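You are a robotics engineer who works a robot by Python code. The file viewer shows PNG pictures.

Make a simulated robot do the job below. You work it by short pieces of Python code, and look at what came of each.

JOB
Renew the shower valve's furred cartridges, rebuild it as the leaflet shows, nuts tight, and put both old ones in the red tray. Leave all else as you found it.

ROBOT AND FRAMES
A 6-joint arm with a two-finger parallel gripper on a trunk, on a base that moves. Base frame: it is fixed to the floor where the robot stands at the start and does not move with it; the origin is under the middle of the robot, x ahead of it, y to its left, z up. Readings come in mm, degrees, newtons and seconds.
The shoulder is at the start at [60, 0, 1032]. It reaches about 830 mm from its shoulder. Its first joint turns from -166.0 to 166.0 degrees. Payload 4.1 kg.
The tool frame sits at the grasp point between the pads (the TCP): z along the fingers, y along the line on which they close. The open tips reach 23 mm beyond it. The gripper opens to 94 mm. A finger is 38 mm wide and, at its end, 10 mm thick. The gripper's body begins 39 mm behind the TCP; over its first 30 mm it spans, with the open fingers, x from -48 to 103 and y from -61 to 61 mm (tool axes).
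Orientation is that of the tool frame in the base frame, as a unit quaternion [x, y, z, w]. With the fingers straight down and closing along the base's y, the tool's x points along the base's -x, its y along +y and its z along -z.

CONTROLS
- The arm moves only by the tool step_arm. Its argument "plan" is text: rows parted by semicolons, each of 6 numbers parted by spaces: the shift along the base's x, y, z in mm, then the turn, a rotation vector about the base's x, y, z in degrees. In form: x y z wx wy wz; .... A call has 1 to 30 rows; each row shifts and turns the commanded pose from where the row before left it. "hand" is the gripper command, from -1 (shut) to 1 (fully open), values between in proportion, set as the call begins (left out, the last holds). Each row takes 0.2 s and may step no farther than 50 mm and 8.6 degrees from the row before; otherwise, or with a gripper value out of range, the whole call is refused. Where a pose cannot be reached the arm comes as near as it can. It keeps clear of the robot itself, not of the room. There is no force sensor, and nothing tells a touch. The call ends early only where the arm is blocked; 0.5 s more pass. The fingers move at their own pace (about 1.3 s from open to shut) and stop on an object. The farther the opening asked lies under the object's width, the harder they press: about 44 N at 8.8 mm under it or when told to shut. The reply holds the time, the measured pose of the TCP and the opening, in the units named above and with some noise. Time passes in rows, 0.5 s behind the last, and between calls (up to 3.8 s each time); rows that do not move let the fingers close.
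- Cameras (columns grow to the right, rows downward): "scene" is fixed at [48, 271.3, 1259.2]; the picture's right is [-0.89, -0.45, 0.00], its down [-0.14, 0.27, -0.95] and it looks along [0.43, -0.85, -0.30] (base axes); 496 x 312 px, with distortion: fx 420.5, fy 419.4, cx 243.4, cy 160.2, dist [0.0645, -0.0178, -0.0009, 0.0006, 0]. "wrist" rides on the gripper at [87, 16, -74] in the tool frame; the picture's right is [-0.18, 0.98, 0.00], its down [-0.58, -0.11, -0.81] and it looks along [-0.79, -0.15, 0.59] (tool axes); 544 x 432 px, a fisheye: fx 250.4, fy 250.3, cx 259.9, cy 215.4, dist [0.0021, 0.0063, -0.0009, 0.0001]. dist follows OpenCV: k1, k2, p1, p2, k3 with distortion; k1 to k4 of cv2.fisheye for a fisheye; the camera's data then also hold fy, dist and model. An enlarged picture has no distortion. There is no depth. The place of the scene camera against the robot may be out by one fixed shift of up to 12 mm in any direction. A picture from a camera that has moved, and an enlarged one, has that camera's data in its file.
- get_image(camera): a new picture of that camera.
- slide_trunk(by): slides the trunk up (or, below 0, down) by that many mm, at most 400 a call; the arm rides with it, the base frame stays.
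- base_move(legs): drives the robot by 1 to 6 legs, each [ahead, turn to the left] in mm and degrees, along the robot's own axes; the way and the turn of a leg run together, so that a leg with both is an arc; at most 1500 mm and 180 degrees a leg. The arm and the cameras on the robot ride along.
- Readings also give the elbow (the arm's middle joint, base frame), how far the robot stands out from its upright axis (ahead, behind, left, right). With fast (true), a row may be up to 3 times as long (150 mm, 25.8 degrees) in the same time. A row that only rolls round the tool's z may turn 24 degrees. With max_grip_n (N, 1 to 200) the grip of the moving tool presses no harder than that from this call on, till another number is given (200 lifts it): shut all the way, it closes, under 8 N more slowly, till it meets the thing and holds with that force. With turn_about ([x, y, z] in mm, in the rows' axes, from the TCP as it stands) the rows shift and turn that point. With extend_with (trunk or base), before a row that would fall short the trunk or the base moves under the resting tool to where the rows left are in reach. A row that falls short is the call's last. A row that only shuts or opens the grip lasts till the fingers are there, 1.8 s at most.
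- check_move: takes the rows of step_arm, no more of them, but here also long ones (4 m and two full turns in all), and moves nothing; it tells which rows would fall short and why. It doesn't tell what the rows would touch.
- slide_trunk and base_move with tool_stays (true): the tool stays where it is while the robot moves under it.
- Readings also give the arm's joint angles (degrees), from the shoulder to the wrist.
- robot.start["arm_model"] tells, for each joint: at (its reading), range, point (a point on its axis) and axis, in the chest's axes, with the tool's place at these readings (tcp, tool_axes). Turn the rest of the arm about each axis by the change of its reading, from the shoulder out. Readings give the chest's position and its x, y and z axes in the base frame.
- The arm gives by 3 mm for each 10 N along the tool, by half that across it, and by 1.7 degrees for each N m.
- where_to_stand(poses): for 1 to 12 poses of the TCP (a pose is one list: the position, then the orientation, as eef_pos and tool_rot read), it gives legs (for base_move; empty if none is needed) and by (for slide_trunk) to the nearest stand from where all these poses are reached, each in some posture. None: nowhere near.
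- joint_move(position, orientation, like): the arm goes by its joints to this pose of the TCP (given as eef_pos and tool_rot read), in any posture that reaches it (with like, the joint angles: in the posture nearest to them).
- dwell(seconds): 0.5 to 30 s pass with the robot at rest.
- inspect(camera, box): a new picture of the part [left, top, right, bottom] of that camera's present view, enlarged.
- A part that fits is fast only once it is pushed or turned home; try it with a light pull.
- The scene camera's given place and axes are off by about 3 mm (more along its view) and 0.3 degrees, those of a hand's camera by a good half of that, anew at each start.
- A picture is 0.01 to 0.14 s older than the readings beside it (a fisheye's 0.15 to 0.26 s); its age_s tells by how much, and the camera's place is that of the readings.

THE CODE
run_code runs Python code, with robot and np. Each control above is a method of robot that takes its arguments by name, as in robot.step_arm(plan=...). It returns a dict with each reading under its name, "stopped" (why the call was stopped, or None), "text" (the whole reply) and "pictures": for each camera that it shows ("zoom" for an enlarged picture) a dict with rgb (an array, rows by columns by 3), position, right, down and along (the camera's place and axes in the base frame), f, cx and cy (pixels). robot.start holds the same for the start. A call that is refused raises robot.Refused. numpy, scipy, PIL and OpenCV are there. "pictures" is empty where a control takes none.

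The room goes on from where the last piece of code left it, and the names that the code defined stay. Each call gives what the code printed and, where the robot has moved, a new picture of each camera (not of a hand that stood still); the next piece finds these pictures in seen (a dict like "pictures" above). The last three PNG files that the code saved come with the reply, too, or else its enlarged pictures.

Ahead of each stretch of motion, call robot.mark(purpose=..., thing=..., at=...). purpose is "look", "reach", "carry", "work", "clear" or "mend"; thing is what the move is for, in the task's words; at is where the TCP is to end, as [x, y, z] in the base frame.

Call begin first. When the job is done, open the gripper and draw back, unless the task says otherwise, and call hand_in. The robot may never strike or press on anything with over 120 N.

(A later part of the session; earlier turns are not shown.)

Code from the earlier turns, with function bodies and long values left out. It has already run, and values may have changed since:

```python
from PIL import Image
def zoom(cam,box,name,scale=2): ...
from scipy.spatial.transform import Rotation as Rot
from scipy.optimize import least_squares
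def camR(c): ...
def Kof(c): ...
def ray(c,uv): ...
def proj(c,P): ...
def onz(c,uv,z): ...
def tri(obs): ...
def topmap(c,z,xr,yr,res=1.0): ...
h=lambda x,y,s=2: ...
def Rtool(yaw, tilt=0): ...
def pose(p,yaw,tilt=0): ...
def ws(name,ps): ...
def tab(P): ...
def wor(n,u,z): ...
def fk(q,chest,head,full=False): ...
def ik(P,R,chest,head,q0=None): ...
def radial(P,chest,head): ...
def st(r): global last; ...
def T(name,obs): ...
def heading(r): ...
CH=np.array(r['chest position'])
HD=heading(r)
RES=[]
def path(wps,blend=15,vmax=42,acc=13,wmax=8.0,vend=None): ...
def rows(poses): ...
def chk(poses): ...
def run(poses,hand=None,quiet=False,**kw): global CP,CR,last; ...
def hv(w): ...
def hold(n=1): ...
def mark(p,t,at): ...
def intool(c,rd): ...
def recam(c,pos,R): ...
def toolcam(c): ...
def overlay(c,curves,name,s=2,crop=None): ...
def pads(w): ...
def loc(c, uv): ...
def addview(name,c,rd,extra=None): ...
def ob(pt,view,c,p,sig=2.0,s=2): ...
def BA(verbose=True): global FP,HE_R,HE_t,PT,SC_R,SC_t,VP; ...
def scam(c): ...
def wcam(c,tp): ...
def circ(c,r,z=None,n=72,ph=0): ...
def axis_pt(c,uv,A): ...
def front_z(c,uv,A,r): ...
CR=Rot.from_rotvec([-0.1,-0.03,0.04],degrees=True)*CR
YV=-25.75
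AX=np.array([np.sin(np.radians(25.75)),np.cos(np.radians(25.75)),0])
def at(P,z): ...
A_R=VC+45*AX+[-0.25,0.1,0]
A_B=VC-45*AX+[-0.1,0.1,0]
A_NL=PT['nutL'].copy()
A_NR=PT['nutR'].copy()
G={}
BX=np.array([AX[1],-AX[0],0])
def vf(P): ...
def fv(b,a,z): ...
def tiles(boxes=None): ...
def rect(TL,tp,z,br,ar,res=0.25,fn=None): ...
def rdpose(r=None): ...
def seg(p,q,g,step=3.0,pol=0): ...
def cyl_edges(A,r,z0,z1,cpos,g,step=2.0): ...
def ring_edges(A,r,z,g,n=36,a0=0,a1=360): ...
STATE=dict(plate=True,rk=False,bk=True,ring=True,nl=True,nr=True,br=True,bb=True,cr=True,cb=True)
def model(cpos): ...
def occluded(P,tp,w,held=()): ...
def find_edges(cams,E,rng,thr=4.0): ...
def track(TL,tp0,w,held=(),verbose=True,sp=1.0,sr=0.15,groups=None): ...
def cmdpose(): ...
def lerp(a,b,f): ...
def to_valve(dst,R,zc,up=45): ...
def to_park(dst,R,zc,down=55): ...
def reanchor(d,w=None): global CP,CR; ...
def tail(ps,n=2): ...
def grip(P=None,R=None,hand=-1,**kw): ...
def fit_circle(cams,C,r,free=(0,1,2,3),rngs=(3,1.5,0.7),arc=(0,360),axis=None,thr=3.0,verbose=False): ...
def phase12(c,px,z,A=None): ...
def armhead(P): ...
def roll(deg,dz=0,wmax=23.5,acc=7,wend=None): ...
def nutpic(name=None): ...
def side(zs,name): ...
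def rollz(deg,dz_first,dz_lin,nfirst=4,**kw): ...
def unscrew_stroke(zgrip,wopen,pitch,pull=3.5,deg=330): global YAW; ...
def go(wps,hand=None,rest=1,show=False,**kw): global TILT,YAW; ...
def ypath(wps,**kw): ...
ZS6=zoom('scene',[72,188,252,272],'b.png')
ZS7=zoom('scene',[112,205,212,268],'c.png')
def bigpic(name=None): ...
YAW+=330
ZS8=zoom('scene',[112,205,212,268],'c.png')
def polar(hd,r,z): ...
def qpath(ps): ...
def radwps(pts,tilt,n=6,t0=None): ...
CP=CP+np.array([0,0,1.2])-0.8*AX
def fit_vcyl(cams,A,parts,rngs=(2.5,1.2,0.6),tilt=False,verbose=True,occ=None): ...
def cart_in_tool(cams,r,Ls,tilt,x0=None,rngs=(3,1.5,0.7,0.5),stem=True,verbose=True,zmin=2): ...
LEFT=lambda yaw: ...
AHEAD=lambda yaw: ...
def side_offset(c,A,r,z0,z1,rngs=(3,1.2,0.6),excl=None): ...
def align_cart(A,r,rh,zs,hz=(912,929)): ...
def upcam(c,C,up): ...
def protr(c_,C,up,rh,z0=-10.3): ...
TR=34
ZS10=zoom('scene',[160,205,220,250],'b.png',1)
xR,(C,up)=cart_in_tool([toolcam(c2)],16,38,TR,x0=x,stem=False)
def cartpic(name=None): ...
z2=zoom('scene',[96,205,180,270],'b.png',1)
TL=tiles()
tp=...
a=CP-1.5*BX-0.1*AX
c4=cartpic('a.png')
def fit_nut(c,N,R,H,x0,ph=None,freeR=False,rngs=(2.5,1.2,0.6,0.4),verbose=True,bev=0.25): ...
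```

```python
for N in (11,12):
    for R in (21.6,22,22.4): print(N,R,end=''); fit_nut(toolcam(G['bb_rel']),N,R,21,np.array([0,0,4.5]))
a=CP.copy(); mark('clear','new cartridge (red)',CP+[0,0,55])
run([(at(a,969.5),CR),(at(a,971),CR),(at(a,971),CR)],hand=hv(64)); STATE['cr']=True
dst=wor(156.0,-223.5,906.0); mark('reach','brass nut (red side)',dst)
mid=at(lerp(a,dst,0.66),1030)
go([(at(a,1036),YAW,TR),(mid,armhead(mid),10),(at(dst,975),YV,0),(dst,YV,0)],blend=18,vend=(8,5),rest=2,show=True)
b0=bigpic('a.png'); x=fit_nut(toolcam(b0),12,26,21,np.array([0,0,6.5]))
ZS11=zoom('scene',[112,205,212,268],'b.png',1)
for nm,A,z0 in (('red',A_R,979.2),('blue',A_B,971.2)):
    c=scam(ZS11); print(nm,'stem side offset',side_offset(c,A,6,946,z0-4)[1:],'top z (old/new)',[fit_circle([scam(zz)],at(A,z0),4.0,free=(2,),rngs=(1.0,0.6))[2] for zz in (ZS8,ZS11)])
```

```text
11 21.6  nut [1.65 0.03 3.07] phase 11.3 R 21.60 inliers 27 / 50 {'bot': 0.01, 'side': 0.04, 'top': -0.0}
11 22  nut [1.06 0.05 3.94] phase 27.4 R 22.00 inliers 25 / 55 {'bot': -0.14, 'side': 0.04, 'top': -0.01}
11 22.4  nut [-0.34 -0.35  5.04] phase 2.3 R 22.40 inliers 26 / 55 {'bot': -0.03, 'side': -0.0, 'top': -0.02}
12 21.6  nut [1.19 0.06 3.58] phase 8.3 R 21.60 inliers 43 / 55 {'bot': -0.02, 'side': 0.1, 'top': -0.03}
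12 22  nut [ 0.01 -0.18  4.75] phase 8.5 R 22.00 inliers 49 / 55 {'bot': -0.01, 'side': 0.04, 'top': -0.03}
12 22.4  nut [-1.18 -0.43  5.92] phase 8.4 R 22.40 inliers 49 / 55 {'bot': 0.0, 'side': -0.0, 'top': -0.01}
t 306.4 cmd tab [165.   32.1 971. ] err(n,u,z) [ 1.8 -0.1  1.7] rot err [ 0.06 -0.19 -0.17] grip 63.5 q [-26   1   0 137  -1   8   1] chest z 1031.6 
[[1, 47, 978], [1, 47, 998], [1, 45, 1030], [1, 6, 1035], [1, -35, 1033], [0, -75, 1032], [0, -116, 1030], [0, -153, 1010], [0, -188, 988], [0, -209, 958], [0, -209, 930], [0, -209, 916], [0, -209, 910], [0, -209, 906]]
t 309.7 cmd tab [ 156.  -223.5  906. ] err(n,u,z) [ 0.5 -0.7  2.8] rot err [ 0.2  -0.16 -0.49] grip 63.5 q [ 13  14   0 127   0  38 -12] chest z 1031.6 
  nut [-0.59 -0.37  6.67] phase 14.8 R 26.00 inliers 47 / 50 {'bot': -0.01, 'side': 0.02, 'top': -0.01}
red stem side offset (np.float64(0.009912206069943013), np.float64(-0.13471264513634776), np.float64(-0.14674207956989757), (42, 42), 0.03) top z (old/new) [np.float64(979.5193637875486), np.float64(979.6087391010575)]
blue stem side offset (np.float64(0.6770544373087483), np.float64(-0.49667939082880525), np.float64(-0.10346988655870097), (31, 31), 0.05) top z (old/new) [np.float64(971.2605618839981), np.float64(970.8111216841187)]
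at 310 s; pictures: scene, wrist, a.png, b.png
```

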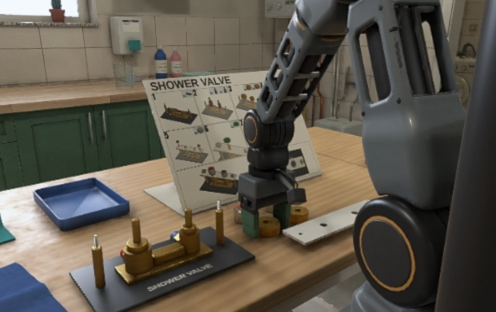

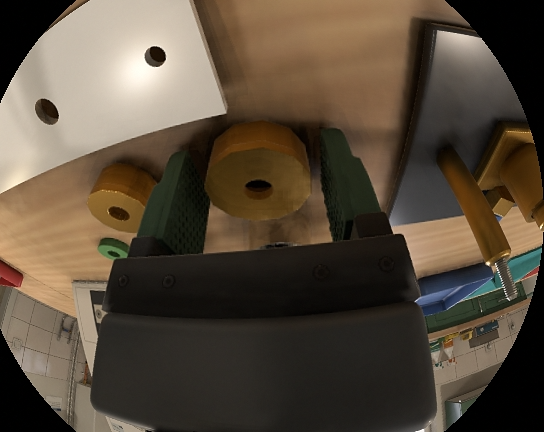

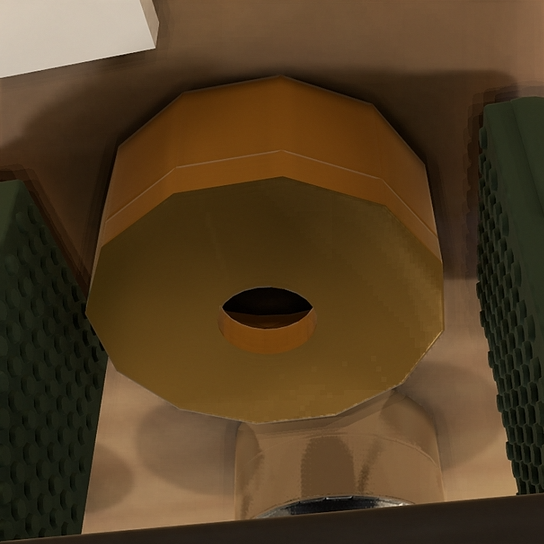

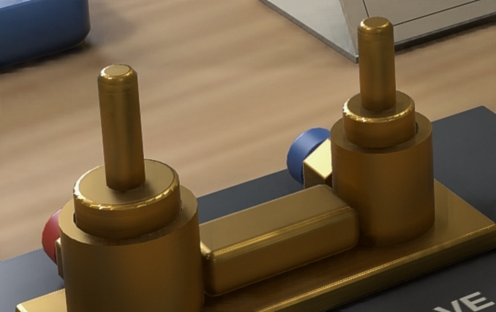

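```python
run([(CP+0.6*AHEAD(YAW)-0.3*LEFT(YAW)+[0,0,-0.8],CR)],quiet=True); grip()
b1=bigpic(); xn=fit_nut(toolcam(b1),12,26,21,np.array([0,0,6.0]),ph=15)
a=CP.copy(); dst=at(A_R+0.3*AX,986.5+xn[2]); mark('carry','brass nut (red side)',at(A_R,951+xn[2]))
go([(a+[0,0,62],None),(at(lerp(a,dst,0.33),1028),38),(at(dst,1030),162),(dst,169.5)],blend=14,vend=(6,5),rest=2,show=True)
b2=bigpic(); xn=fit_nut(toolcam(b2),12,26,21,xn[:3],ph=15)
def held_cyl(x,R,H): return [(x[:3],np.array([0,0,1.]),R,0,H)]
TL=tiles(); tp=track(TL,rdpose(),51,held=held_cyl(xn,26,21),verbose=2,sp=1.5)
print('nut top',vf(tp[0]+tp[1]@xn[:3]),'axis',vf(A_R))
z=zoom('wrist',[180,30,340,230],'a.png',1); z2=zoom('scene',[96,190,180,270],'b.png',1); side([z,z2],'a.png')
```

```text
t 311.5 cmd tab [ 156.6 -223.8  905.2] err(n,u,z) [-0.5  0.5  1.9] rot err [-0.11  0.03 -0.38] grip 51.1 q [ 13  15   0 127   0  38 -11] chest z 1033.4 
  nut [-0.1  -0.17  6.38] phase 15.0 R 26.00 inliers 45 / 50 {'bot': -0.0, 'side': 0.0, 'top': 0.01}
[[1, -209, 912], [1, -209, 932], [1, -209, 964], [1, -198, 975], [1, -187, 983], [0, -176, 991], [0, -165, 999], [0, -154, 1007], [0, -143, 1015], [0, -132, 1023], [0, -121, 1028], [0, -110, 1028], [0, -99, 1028], [0, -87, 1028], [0, -76, 1029], [0, -64, 1029], [0, -53, 1029], [0, -41, 1029], [0, -30, 1029], [0, -19, 1029], [0, -7, 1029], [0, 4, 1030], [0, 16, 1030], [0, 27, 1030], [0, 38, 1030], [0, 45, 1023], [0, 45, 1004], [0, 45, 997], [0, 45, 993]]
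t 317.7 cmd tab [163.9  30.7 992.9] err(n,u,z) [-1.1  1.5  0.7] rot err [ 0.33 -0.15 -0.52] grip 51.1 q [ -26   11    0  114    0   55 -167] chest z 1033.4 
t 317.9 cmd tab [163.9  30.7 992.9] err(n,u,z) [-1.1  1.5  0.9] rot err [ 0.33 -0.15 -0.64] grip 51.1 q [ -26   11    0  114    0   55 -167] chest z 1033.4 
  nut [-0.1  -0.17  6.38] phase 15.1 R 26.00 inliers 42 / 50 {'bot': 0.0, 'side': -0.01, 'top': 0.01}
  track: valve frame [ -0.32  45.63 994.42] +- [0.1 0.3 0.2] | minus cmd (b,a,z) [-0.05  0.35  1.53] rot [ 0.26 -0.09 -0.73] | minus reading [ 1.08 -1.1   0.62]
   {'bL': (33, 0.01, 0.06), 'bR': (37, 0.0, 0.02), 'postLL': (27, 0.02, 0.02), 'postLR': (27, -0.01, 0.02), 'postRL': (27, 0.05, 0.02), 'postRR': (27, -0.04, 0.02), 'qL': (23, 0.21, 0.26)}
nut top [ -0.46  45.8  988.04] axis [ -0.27  44.98 972.57]
at 318 s; pictures: scene, wrist, b.png, a.png
```

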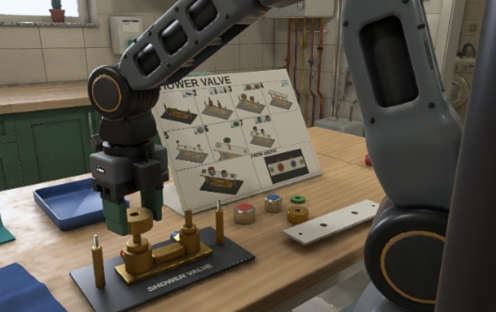

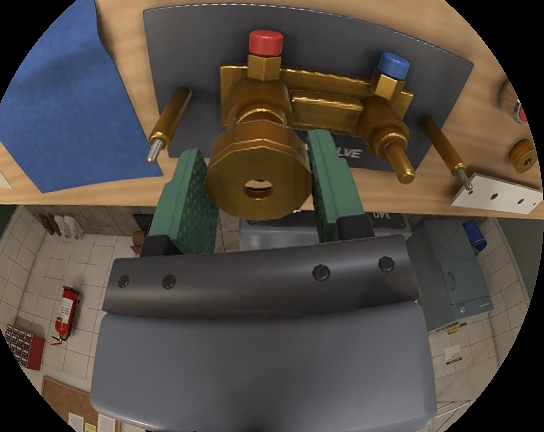

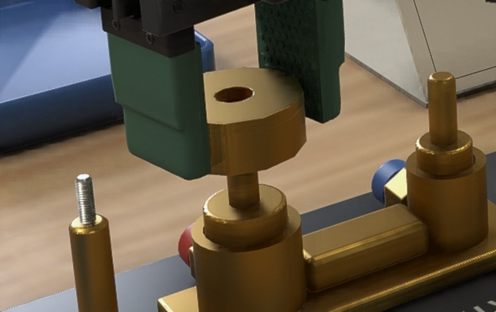

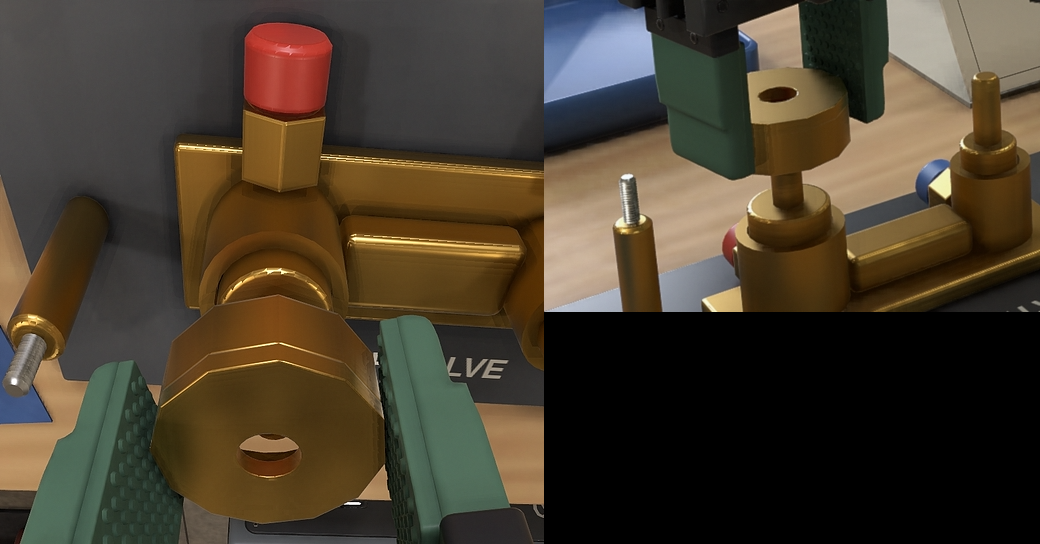

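```python
print('scene: hole vs axis',axis_pt(scam(z2),(234,95),A_R))
a=CP-0.7*AX+0.2*BX
run([(at(a,z_),CR) for z_ in (990.5,987.5,984.5,981,977)]); assert RES[-1]['e'][2]<4.5
go([(at(a,959.5),None)],vmax=7,acc=4,rest=2)
b3=bigpic(); 
TL=tiles(); tp=track(TL,rdpose(),51,held=held_cyl(xn,26,21),verbose=1,sp=1.5)
print('nut top',vf(tp[0]+tp[1]@xn[:3]),'axis',vf(A_R))
z2=zoom('scene',[104,215,168,265],'b.png',1); side([b3,z2],'b.png')
```

```text
scene: hole vs axis (0.45538127985905985, 987.2163845166372)
t 319.2 cmd tab [164.1  30.  977. ] err(n,u,z) [ 0.3 -0.9  1.1] rot err [ 0.33 -0.15 -0.64] grip 51.1 q [ -26   12    0  115    0   53 -167] chest z 1033.4 
t 320.5 cmd tab [164.1  30.  959.5] err(n,u,z) [ 0.8 -1.7  1.2] rot err [ 0.33 -0.15 -0.64] grip 51.1 q [ -26   14    0  116    0   50 -167] chest z 1033.4 
  track: valve frame [  1.1   43.06 960.1 ] +- [0.1 0.2 0.2] | minus cmd (b,a,z) [ 1.17 -1.53  0.6 ] rot [ 0.29 -0.08 -0.8 ] | minus reading [ 0.31  0.16 -0.6 ]
nut top [  0.96  43.23 953.72] axis [ -0.27  44.98 972.57]
at 321 s; pictures: scene, wrist, b.png
```

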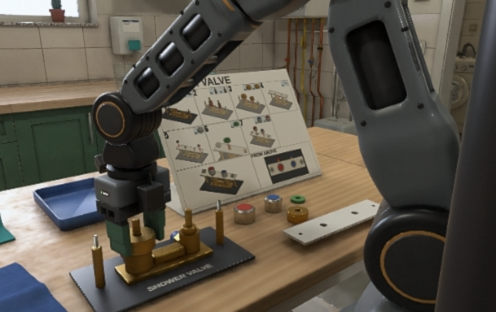

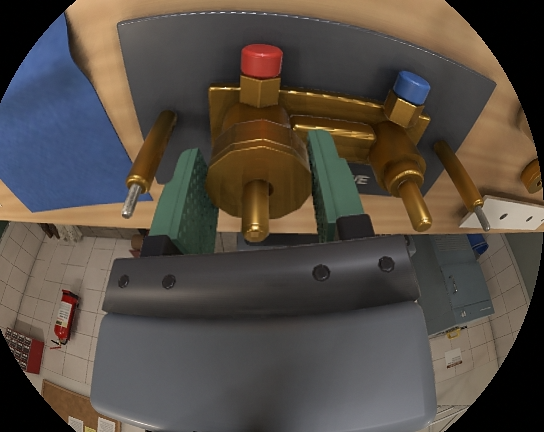

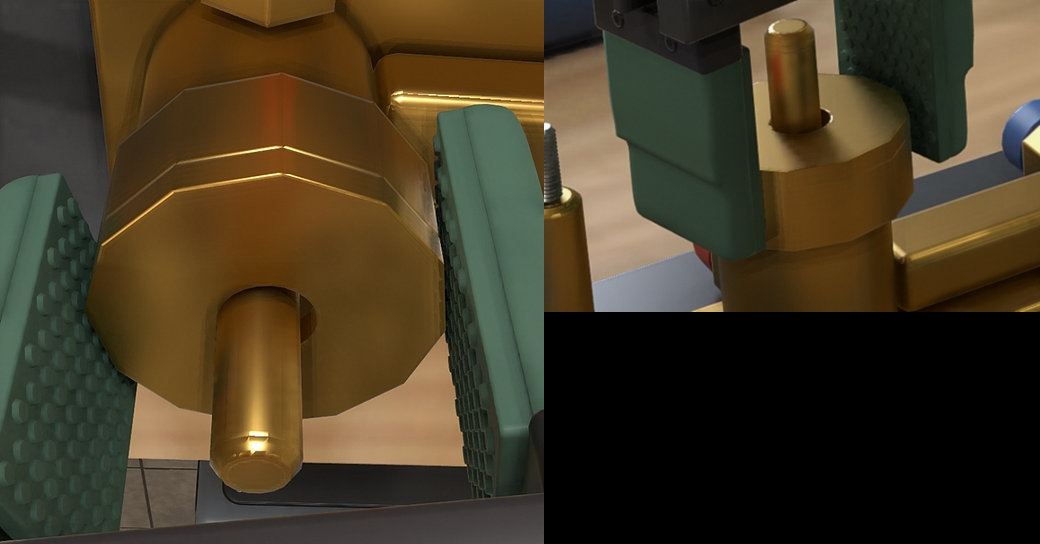

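```python
d=-0.95*BX+1.55*AX; a=CP.copy()
run([(a+d*0.33,CR),(a+d*0.66,CR),(a+d,CR),(a+d+[0,0,-1.5],CR),(a+d+[0,0,-3.5],CR),(a+d+[0,0,-5.5],CR),(a+d+[0,0,-5.5],CR),(a+d+[0,0,-5.5],CR)])
b3=bigpic(); 
TL=tiles(); tp=track(TL,rdpose(),51,held=held_cyl(xn,26,21),verbose=1,sp=1.5)
print('nut top',vf(tp[0]+tp[1]@xn[:3]),'axis',vf(A_R))
z2=zoom('scene',[104,215,168,265],'b.png',1); side([b3,z2],'b.png')
```

```text
t 322.2 cmd tab [163.2  31.6 954. ] err(n,u,z) [-0.9 -0.3  3.3] rot err [ 0.21 -0.25 -0.64] grip 51.1 q [ -26   14    0  116    0   49 -167] chest z 1033.5 
  track: valve frame [  0.02  44.84 957.7 ] +- [0.1 0.2 0.2] | minus cmd (b,a,z) [ 1.04 -1.29  3.7 ] rot [ 0.14 -0.16 -0.87] | minus reading [ 1.97 -0.95  0.4 ]
nut top [ -0.1   45.01 951.32] axis [ -0.27  44.98 972.57]
at 322 s; pictures: scene, wrist, b.png
```

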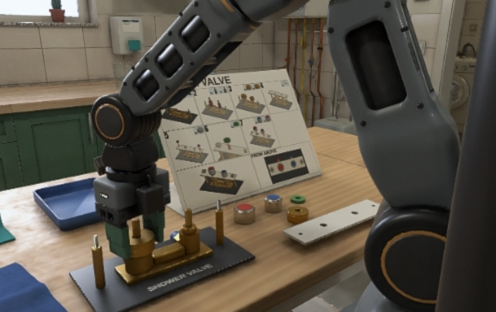

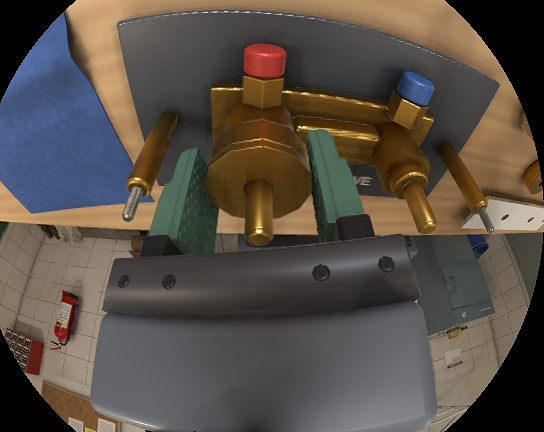

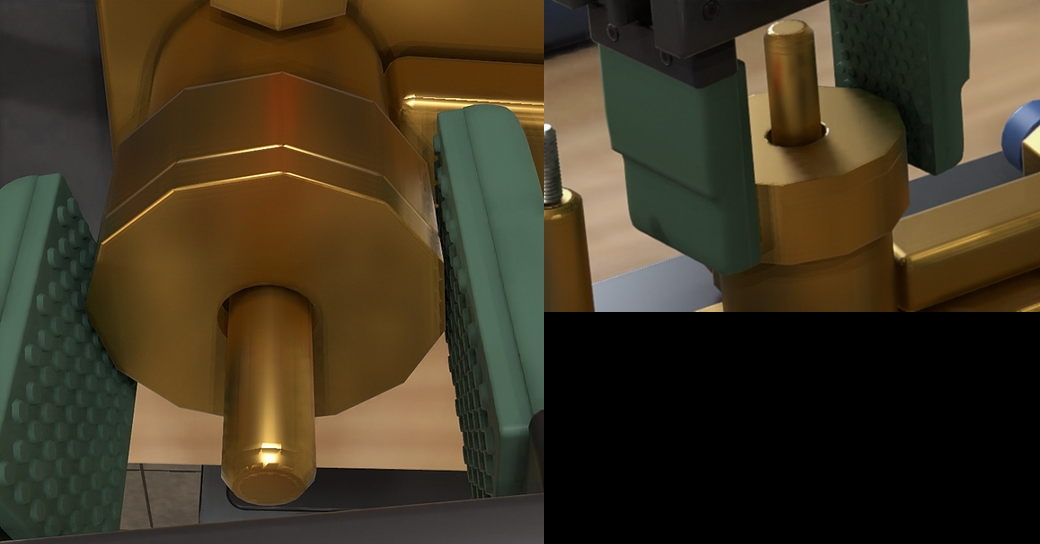

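```python
mark('work','brass nut (red side)',at(A_R,953))
ps=roll(-330,-1.4,acc=5); d=at(A_R,CP[2])-CP; ps=[(p+d*min(1,max(0,(i-3)/8)),R) for i,(p,R) in enumerate(ps)]
run(tail(ps,1)); YAW-=330; TT={'br':330}
def nut_state(R,H,w,x0,ph=None,pic=bigpic):
    b=pic(); x=fit_nut(toolcam(b),12,R,H,x0[:3],ph=ph)
    TL=tiles(); tp=track(TL,rdpose(),w,held=held_cyl(x,R,H),verbose=1,sp=1.5)
    print('  nut top',vf(tp[0]+tp[1]@x[:3])); return b,x,tp
b,x,tp=nut_state(26,21,51,xn,15); side([b],'a.png')
```

```text
t 326.4 cmd tab [163.9  30.4 952.6] err(n,u,z) [-1.6  0.3  5.2] rot err [ 0.09  0.13 -0.27] grip 51.1 q [-26  14   0 116   0  49 163] chest z 1033.4 
  nut [-0.02 -0.15  6.54] phase 15.1 R 26.00 inliers 39 / 50 {'bot': -0.01, 'side': 0.02, 'top': -0.06}
  track: valve frame [ -0.82  44.81 955.56] +- [0.4 0.3 0.3] | minus cmd (b,a,z) [-0.55 -0.17  2.96] rot [ 0.12  0.13 -0.18] | minus reading [ 1.09 -0.45 -2.24]
  nut top [ -0.97  44.91 949.02]
at 326 s; pictures: scene, wrist, a.png
```

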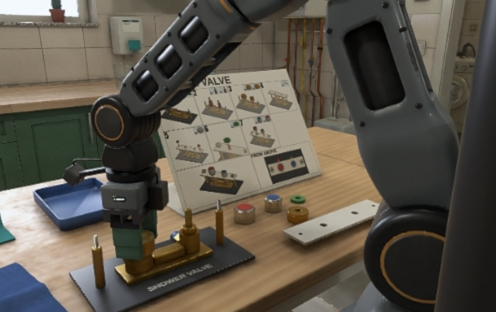

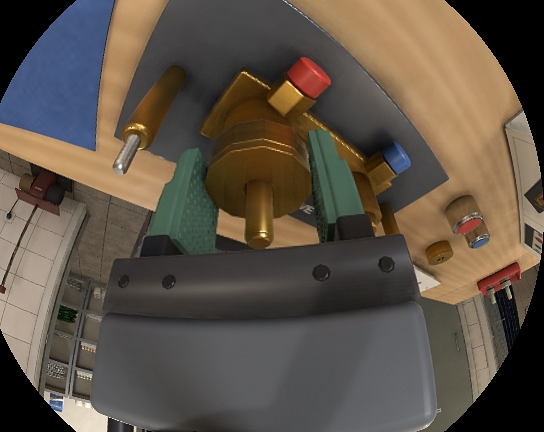

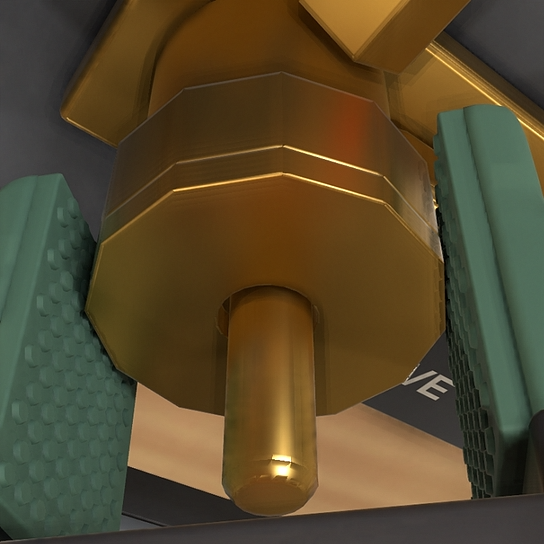

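```python
def screw_stroke(zgrip,wopen,pitch,deg=330,back=None,**kw):
    global YAW
    back=back or deg
    run(hold()+rollz(back,zgrip-CP[2],0),hand=hv(wopen),quiet=True)
    run(hold()+roll(-deg,-pitch*deg/360,**kw),hand=-1); YAW+=back-deg
screw_stroke(954.0,61,1.5); TT['br']+=330
b1=bigpic()
screw_stroke(952.6,61,1.5,deg=300,back=330); TT['br']+=300
b,x,tp=nut_state(26,21,51,xn,15); side([b1,b],'a.png'); print(TT,YAW)
```

```text
t 335.7 cmd tab [163.9  30.4 952.6] err(n,u,z) [-0.7  0.5  1.8] rot err [-0.32 -0.17 -0.5 ] grip 49.9 q [-26  15   0 117   0  49 164] chest z 1033.4 
t 344.5 cmd tab [163.9  30.4 951.3] err(n,u,z) [-0.7 -0.8 -0.2] rot err [-0.15  0.06 -0.47] grip 50.1 q [-26  15   0 117   0  48 134] chest z 1033.4 
  nut [ 1.   -0.22  3.41] phase 15.2 R 26.00 inliers 37 / 50 {'bot': 0.01, 'side': -0.01, 'top': -0.01}
  track: valve frame [ -0.76  44.39 950.74] +- [0.3 0.1 0.3] | minus cmd (b,a,z) [-0.49 -0.59 -0.61] rot [-0.25  0.   -0.33] | minus reading [ 0.18  0.21 -0.36]
  nut top [ -0.71  45.39 947.33]
{'br': 960} -130.5
at 345 s; pictures: scene, wrist, a.png
```

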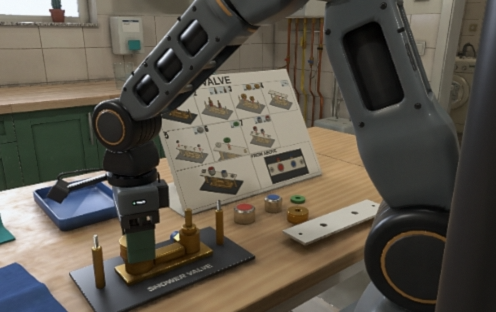

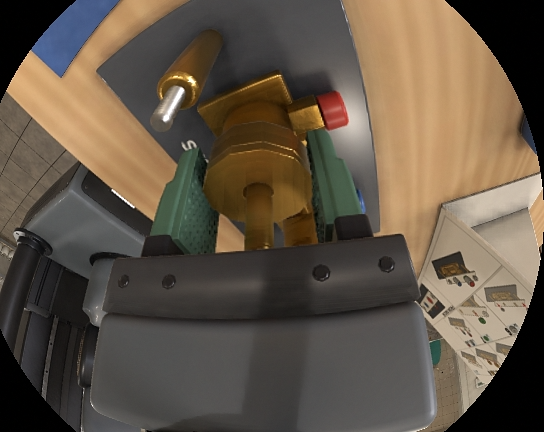

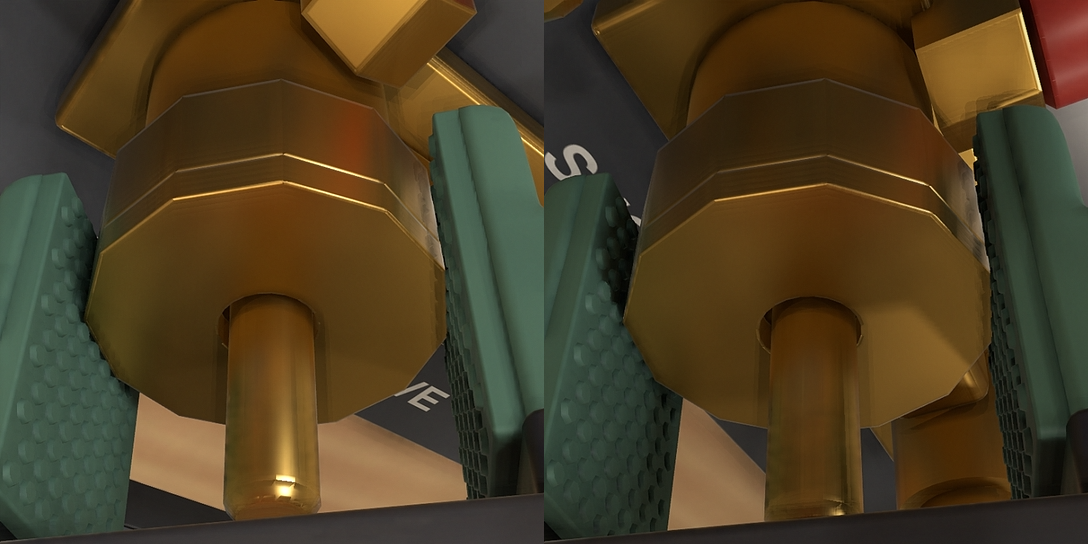

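```python
def feel(key,pitch,step=15,maxn=14,lag=1.2,dw=0.9):
    global YAW
    w0=last['grip_width']; e0=RES[-1]['w'][2]
    for k in range(maxn):
        if last['joint angles'][6]+step>168: print('end of wrist travel'); return False
        run(roll(-step,-pitch*step/360,acc=12),quiet=True); YAW-=step; TT[key]+=step
        l=RES[-1]['w'][2]-e0; print(TT[key],'lag %.2f'%l,'grip',last['grip_width'],'z %.1f'%last['eef_pos'][2],'q7',last['joint angles'][6])
        if l>lag or last['grip_width']-w0>dw: return True
    return False
screw_stroke(951.8,61,1.5,deg=60,back=300); TT['br']+=60
feel('br',1.5)
b,x,tp=nut_state(26,21,51,xn); side([b],'a.png')
```

```text
t 351.3 cmd tab [163.9  30.4 951.5] err(n,u,z) [-1.1  0.6  0.5] rot err [ 0.   -0.   -0.28] grip 50.1 q [ -26   15    0  117    0   49 -107] chest z 1033.4 
1035 lag 0.08 grip 50.1 z 951.9 q7 -91.8
1050 lag 0.16 grip 50.1 z 951.9 q7 -76.8
1065 lag 0.05 grip 50.1 z 952.2 q7 -61.9
1080 lag 0.07 grip 50.1 z 952.1 q7 -47.0
1095 lag 0.95 grip 50.1 z 952.1 q7 -32.6
1110 lag 2.57 grip 50.4 z 952.2 q7 -19.4
  nut [ 0.48 -0.21  5.09] phase 15.1 R 26.00 inliers 37 / 50 {'bot': -0.0, 'side': 0.03, 'top': -0.04}
  track: valve frame [  2.53  45.31 951.37] +- [0.2 0.2 0.1] | minus cmd (b,a,z) [2.79 0.33 0.2 ] rot [-0.1  -0.02  2.7 ] | minus reading [ 3.35 -0.92 -0.83]
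  nut top [  2.37  44.8  946.28]
at 357 s; pictures: scene, wrist, a.png
```

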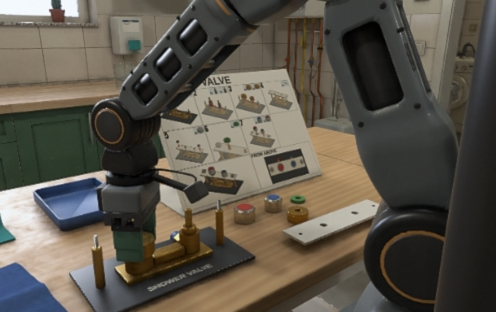

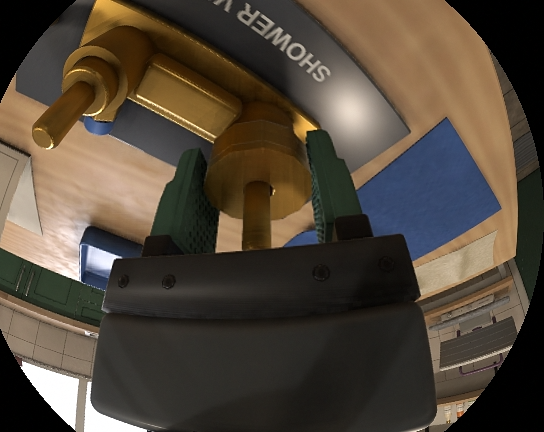

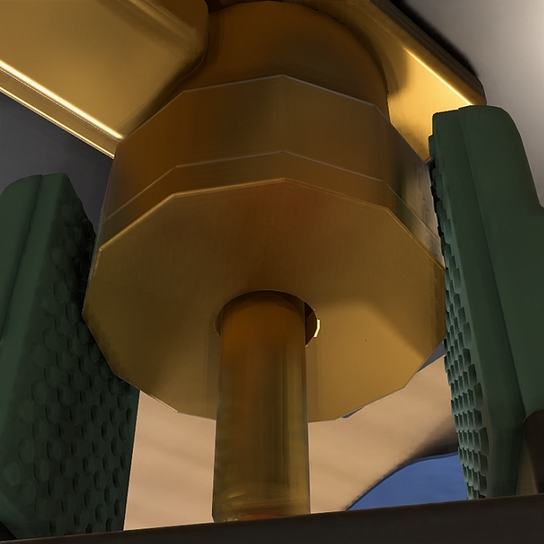

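```python
z=zoom('scene',[60,180,270,312],'x.png',1)
c=scam(z)
base=fv(np.array([-68.3,-68.3,69.8,69.8,-68.3]),np.array([-130,130,130,-130,-130.]),np.full(5,887.0))
cur=[base]+[np.array([at(A,887),at(A,971.5)]) for A in (A_NL,A_NR,A_B)]
overlay(c,cur,'a.png',2)
z3=zoom('scene',[180,200,264,266],'x.png',1); print('post R',side_offset(scam(z3),A_NR,6.95,900,950)[1:])
z3=zoom('scene',[60,230,144,296],'x.png',1); print('post L',side_offset(scam(z3),A_NL,6.95,892,935)[1:])
print('before: post R',side_offset(scam(ZS10),A_NR,6.95,900,950)[1:],'post L',side_offset(scam(ZS6),A_NL,6.95,915,940)[1:])
tp=track(TL if 0 else tiles(),rdpose(),51,held=held_cyl(x,26,21),verbose=2,sp=3,sr=1.0)
```

```text
post R (np.float64(0.3083485244796202), np.float64(-0.04312800067827778), np.float64(-0.09364646250082234), (72, 72), 0.05)
post L (np.float64(-0.01751508468581362), np.float64(-0.1942263990790943), np.float64(-0.006128617905716919), (62, 62), 0.02)
before: post R (np.float64(0.15507580562802276), np.float64(0.0095443080360254), np.float64(-0.0943749215640528), (72, 72), 0.04) post L (np.float64(0.1821990355137701), np.float64(-0.1544590903144612), np.float64(-0.0743543598776749), (32, 35), 0.05)
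  track: valve frame [ -0.43  43.34 951.96] +- [0.2 0.2 0.1] | minus cmd (b,a,z) [-0.16 -1.64  0.78] rot [ 0.44 -1.1   4.12] | minus reading [ 0.4  -2.88 -0.24]
   {'bF': (15, 0.06, 0.18), 'bL': (17, -0.03, 0.09), 'bR': (15, 0.07, 0.11), 'postRL': (8, -0.2, 0.14), 'postRR': (10, 0.17, 0.14), 'qR': (14, -0.12, 0.05), 'txtA': (138, -0.0, 0.05), 'txtB': (91, 0.03, 0.17)}
at 357 s; pictures: a.png, x.png
```

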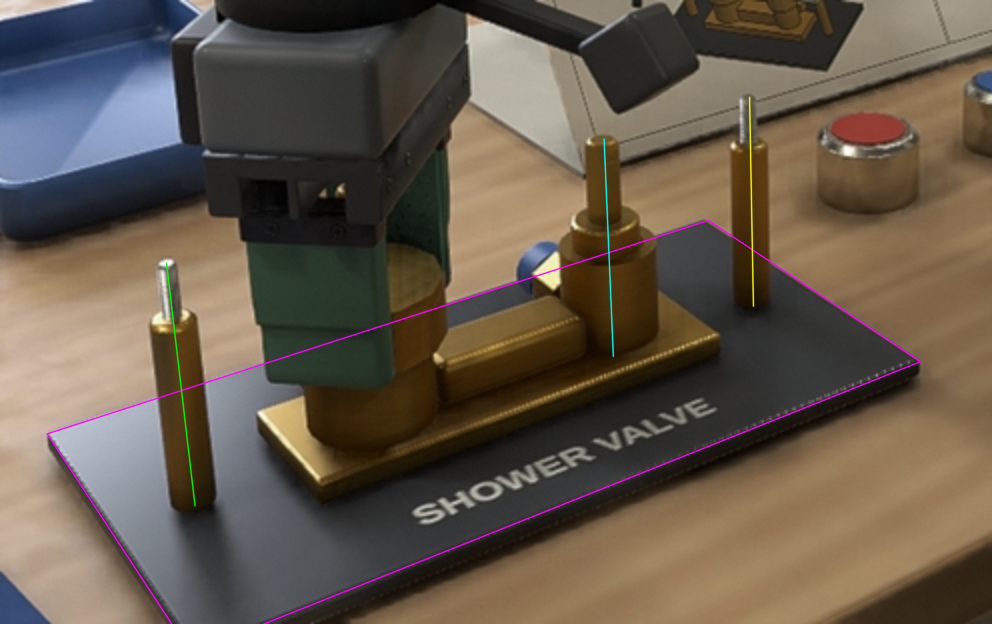

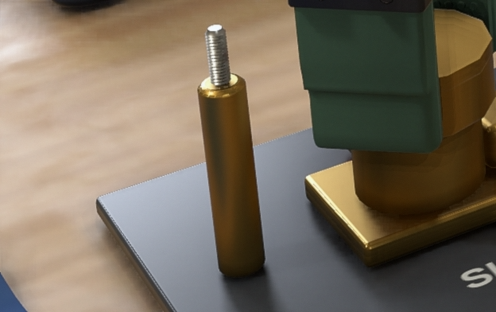

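```python
run(tail(roll(-8,0,acc=4),1)); YAW-=8; TT['br']+=8
b=bigpic('a.png'); x=fit_nut(toolcam(b),12,26,21,x[:3])
```

```text
t 357.9 cmd tab [163.9  30.4 951.2] err(n,u,z) [-1.7  0.2  0.9] rot err [ 0.02 -0.23  1.6 ] grip 50.9 q [-26  14   0 117   0  48 -11] chest z 1030.9 
  nut [-1.69 -0.14  5.2 ] phase 8.8 R 26.00 inliers 44 / 55 {'bot': -0.01, 'side': 0.11, 'top': -0.05}
at 358 s; pictures: scene, wrist, a.png
```

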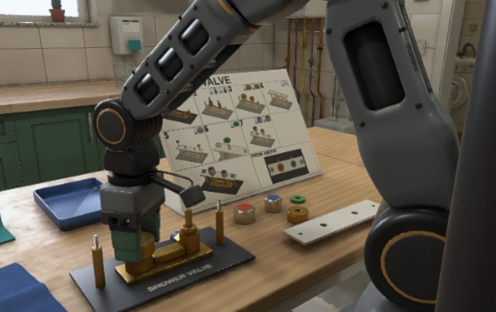

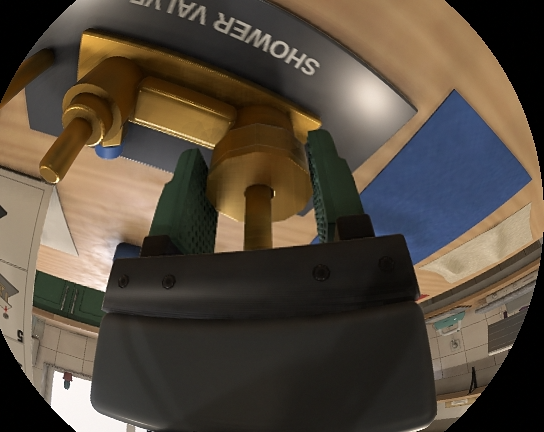

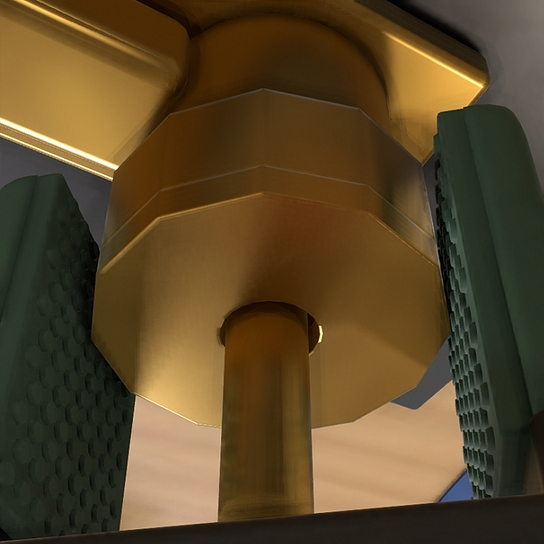

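```python
STATE['br']=True
mark('clear','brass nut (red side)',CP+[0,0,60])
run(hold(),hand=hv(60))
a=CP.copy(); dst=wor(155.0,-309.5,904.2); mark('reach','brass nut (blue side)',dst)
go([(at(a,1024),None),(at(lerp(a,dst,0.55),1020),-8),(at(dst,965),YV+6.5),(dst,None)],blend=18,vend=(8,5),rest=2,show=True)
b0=bigpic('a.png'); x=fit_nut(toolcam(b0),12,22,21,np.array([0,0,5.]))
ZS12=zoom('scene',[112,205,212,268],'b.png',1); c=scam(ZS12)
print('red nut top (old,new)',[fit_circle([scam(zz)],at(A_R,946.5),7.4,free=(2,),rngs=(1.0,0.6),arc=(90,190))[2] for zz in (ZS7,ZS12)])
```

```text
t 358.4 cmd tab [163.9  30.4 951.2] err(n,u,z) [-1.7  0.3  0.8] rot err [ 0.01 -0.11 -0.25] grip 59.9 q [-26  15   0 117   0  48  -9] chest z 1030.9 
[[0, 45, 958], [0, 45, 977], [0, 45, 1009], [0, 14, 1023], [0, -27, 1022], [0, -68, 1022], [1, -110, 1021], [1, -150, 1017], [1, -189, 1003], [1, -228, 989], [2, -267, 975], [2, -295, 953], [2, -295, 927], [2, -295, 913], [2, -295, 908], [2, -295, 904]]
t 362.1 cmd tab [ 155.  -309.5  904.2] err(n,u,z) [-1.3  0.5  1.3] rot err [-0.11  0.02 -0.31] grip 59.9 q [ 26  19   0 121   0  40 -30] chest z 1030.9 
  nut [-1.45  0.05  4.95] phase 15.0 R 22.00 inliers 47 / 50 {'bot': -0.0, 'side': 0.01, 'top': -0.0}
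red nut top (old,new) [np.float64(947.0926361674072), np.float64(946.5805771985657)]
at 362 s; pictures: scene, wrist, a.png, b.png
```

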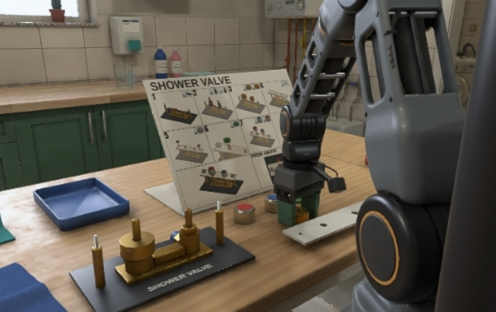

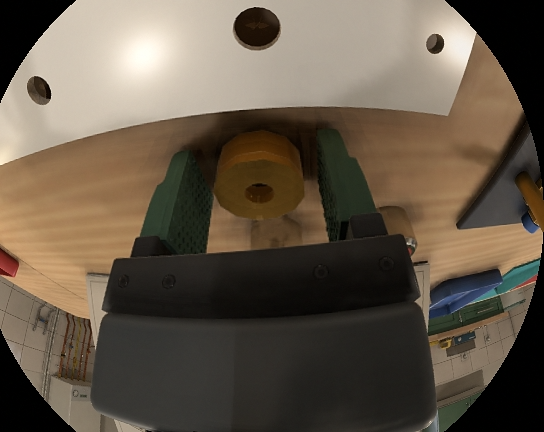

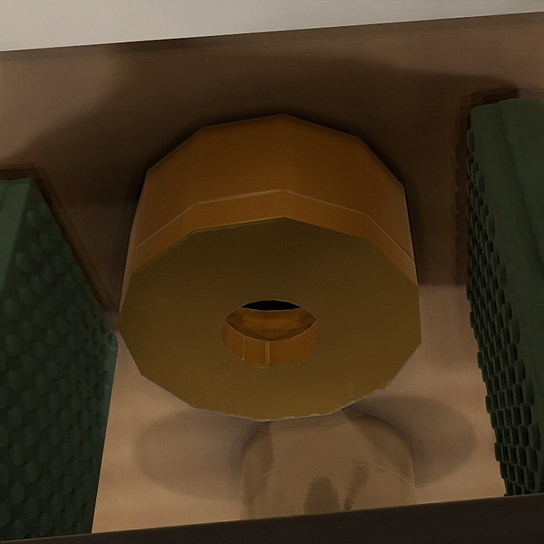

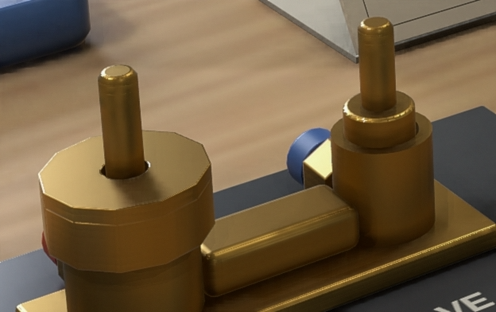

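```python
run([(CP+1.4*AHEAD(YAW),CR)],quiet=True); grip()
b1=bigpic(); xn=fit_nut(toolcam(b1),12,22,21,np.array([0,0,5.0]),ph=15)
a=CP.copy(); dst=at(A_B,977.5+xn[2]); mark('carry','brass nut (blue side)',at(A_B,951+xn[2]))
go([(a+[0,0,58],None),(at(lerp(a,dst,0.45),1020),58),(at(dst,1020),149),(dst,156)],blend=14,vend=(6,5),rest=2,show=True)
b,xn,tp=nut_state(22,21,43,xn,15); print('axis',vf(A_B))
z=zoom('wrist',[180,30,340,230],'a.png',1); z2=zoom('scene',[150,180,234,260],'b.png',1); side([z,z2],'a.png')
```

```text
t 364.1 cmd tab [ 156.4 -309.4  904.2] err(n,u,z) [-1.9 -0.8  0.8] rot err [-0.02 -0.11 -0.2 ] grip 43.5 q [ 26  19   0 121   0  40 -31] chest z 1030.9 
  nut [-0.29 -0.23  5.44] phase 14.6 R 22.00 inliers 44 / 50 {'bot': -0.01, 'side': 0.02, 'top': -0.02}
[[3, -295, 911], [3, -295, 930], [3, -294, 961], [3, -282, 969], [3, -270, 975], [3, -258, 981], [3, -246, 987], [2, -235, 993], [2, -223, 999], [2, -211, 1005], [2, -199, 1011], [2, -187, 1018], [2, -175, 1020], [1, -163, 1020], [1, -150, 1020], [1, -138, 1020], [1, -126, 1020], [1, -114, 1020], [1, -101, 1020], [0, -89, 1020], [0, -77, 1020], [0, -64, 1020], [0, -52, 1020], [0, -45, 1012], [0, -45, 994], [0, -45, 987], [0, -45, 983]]
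t 370.0 cmd tab [161.2 -59.5 982.9] err(n,u,z) [-1.3 -4.4 -1.1] rot err [ 0.16  0.2  -0.24] grip 43.5 q [ -13    6    0  122    0   52 -167] chest z 1030.9 
  nut [-0.24 -0.22  5.4 ] phase 14.8 R 22.00 inliers 46 / 50 {'bot': -0.0, 'side': 0.02, 'top': -0.0}
  track: valve frame [ -0.61 -48.65 982.33] +- [0.2 0.1 0.2] | minus cmd (b,a,z) [-0.47 -3.69 -0.61] rot [ 0.09  0.04 -0.37] | minus reading [0.73 0.74 0.53]
  nut top [ -0.86 -48.42 976.93]
axis [ -0.13 -44.95 972.57]
at 370 s; pictures: scene, wrist, b.png, a.png
```

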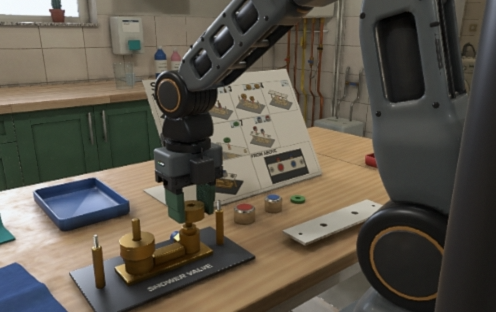

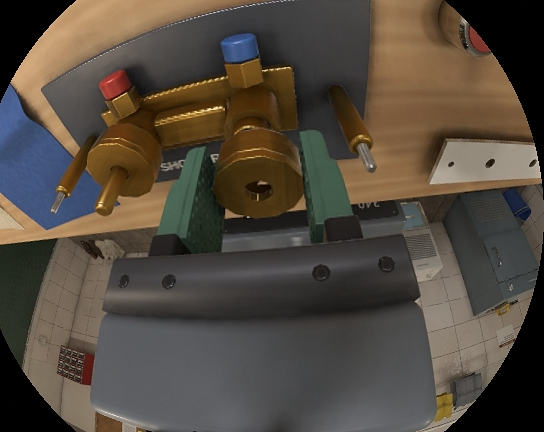

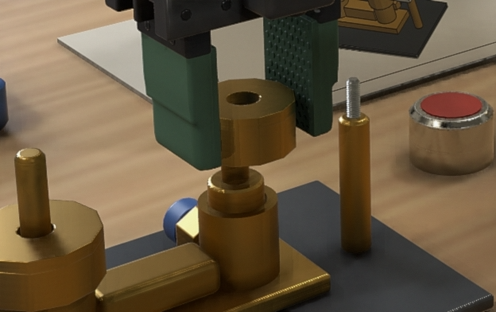

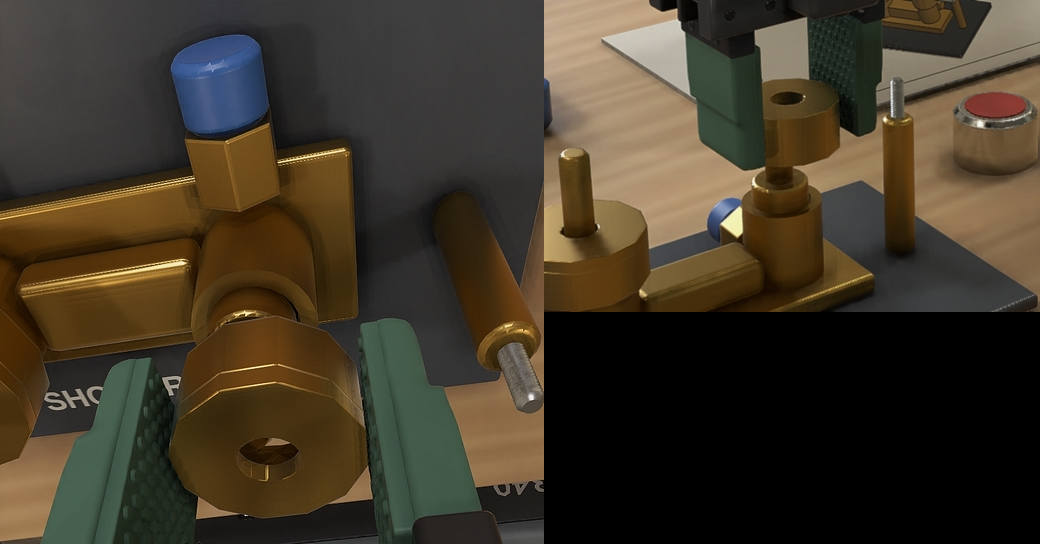

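```python
print(last['chest position'],heading(last),'was',CH,HD)
d=0.7*BX+3.4*AX; a=CP.copy()
run([(a+d*0.3,CR),(a+d*0.6,CR),(a+d*0.85,CR),(a+d+[0,0,-0.5],CR)]+[(a+d+[0,0,-z_],CR) for z_ in (2,4.5,7.5,11)]); assert RES[-1]['e'][2]<4
go([(at(CP,960.5),None)],vmax=6,acc=4,rest=2)
b,xn,tp=nut_state(22,21,43,xn,15); print('axis',vf(A_B))
z2=zoom('scene',[158,200,222,250],'b.png',1); side([b,z2],'b.png')
```

```text
[8.0, -160.5, 1030.9] -24.00960959569324 was [   9.3 -159.9 1031.4] -23.973542635513788
t 372.1 cmd tab [162.  -56.1 971.9] err(n,u,z) [-1.4 -3.   1.5] rot err [ 0.16  0.2  -0.37] grip 43.5 q [ -14    7    0  122    0   51 -166] chest z 1030.9 
t 373.3 cmd tab [162.  -56.1 960.5] err(n,u,z) [ 0.  -1.1 -0.4] rot err [ 0.27  0.18 -0.37] grip 43.5 q [ -14    9    0  123    0   48 -166] chest z 1030.9 
  nut [-0.26 -0.23  5.44] phase 14.8 R 22.00 inliers 41 / 50 {'bot': -0.01, 'side': 0.03, 'top': -0.03}
  track: valve frame [  1.69 -43.6  961.61] +- [0.2 0.1 0.2] | minus cmd (b,a,z) [ 1.12 -2.05  1.11] rot [ 0.09  0.27 -0.63] | minus reading [ 1.04 -0.94  1.51]
  nut top [  1.39 -43.38 956.18]
axis [ -0.13 -44.95 972.57]
at 373 s; pictures: scene, wrist, b.png
```

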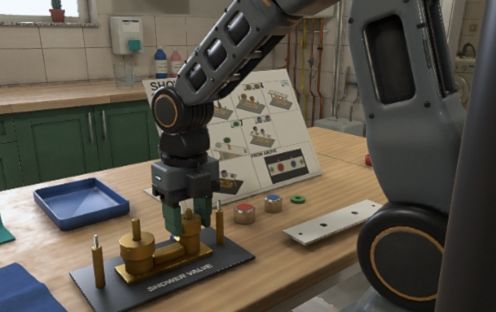

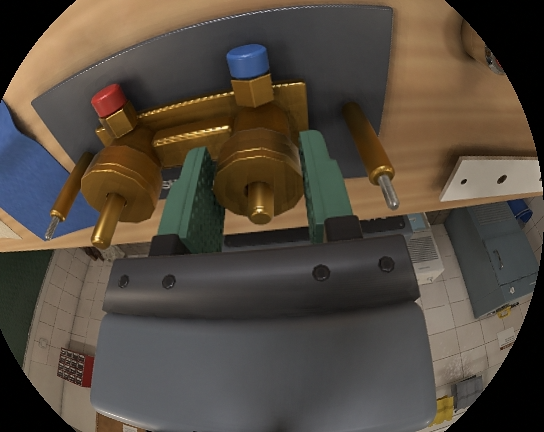

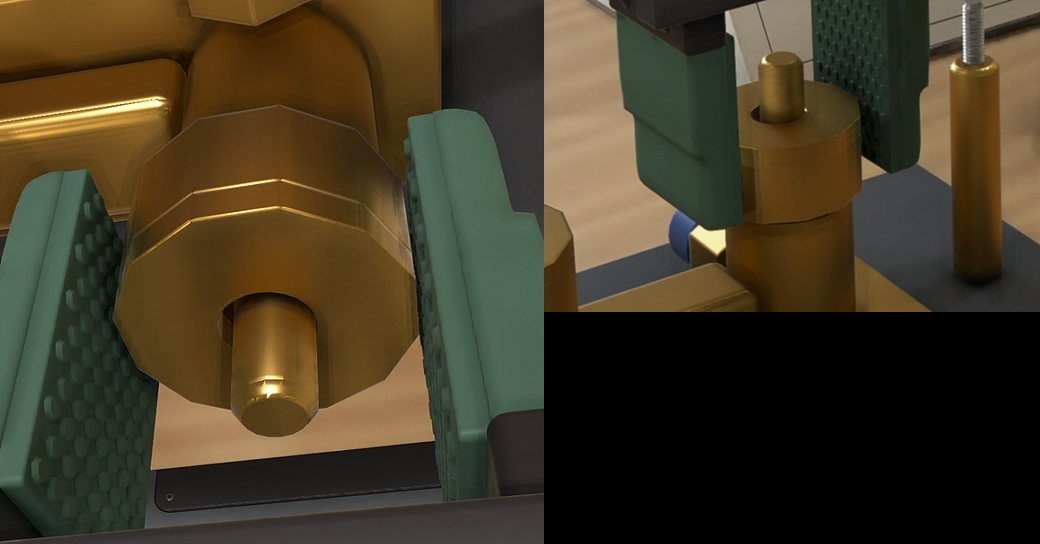

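```python
d=-1.4*BX-1.5*AX; a=CP.copy()
run([(a+d*0.33,CR),(a+d*0.66,CR),(a+d+[0,0,-0.5],CR)]+[(a+d+[0,0,-z_],CR) for z_ in (2,3.7,5.5,7,7,7)])
b,xn,tp=nut_state(22,21,43,xn,15); print('axis',vf(A_B))
z2=zoom('scene',[158,200,222,250],'b.png',1); side([b,z2],'b.png')
```

```text
t 375.2 cmd tab [160.5 -57.6 953.5] err(n,u,z) [ 0.6 -2.6  3. ] rot err [ 0.25  0.06 -0.37] grip 43.1 q [ -14    9    0  123    0   48 -166] chest z 1031.0 
  nut [-0.11 -0.19  5.89] phase 15.0 R 22.00 inliers 46 / 50 {'bot': -0.02, 'side': 0.03, 'top': -0.04}
  track: valve frame [  0.26 -45.2  957.27] +- [0.2 0.1 0.2] | minus cmd (b,a,z) [ 1.09 -2.15  3.77] rot [ 0.17  0.19 -0.51] | minus reading [0.42 0.4  0.77]
  nut top [  0.12 -45.   951.38]
axis [ -0.13 -44.95 972.57]
at 375 s; pictures: scene, wrist, b.png
```

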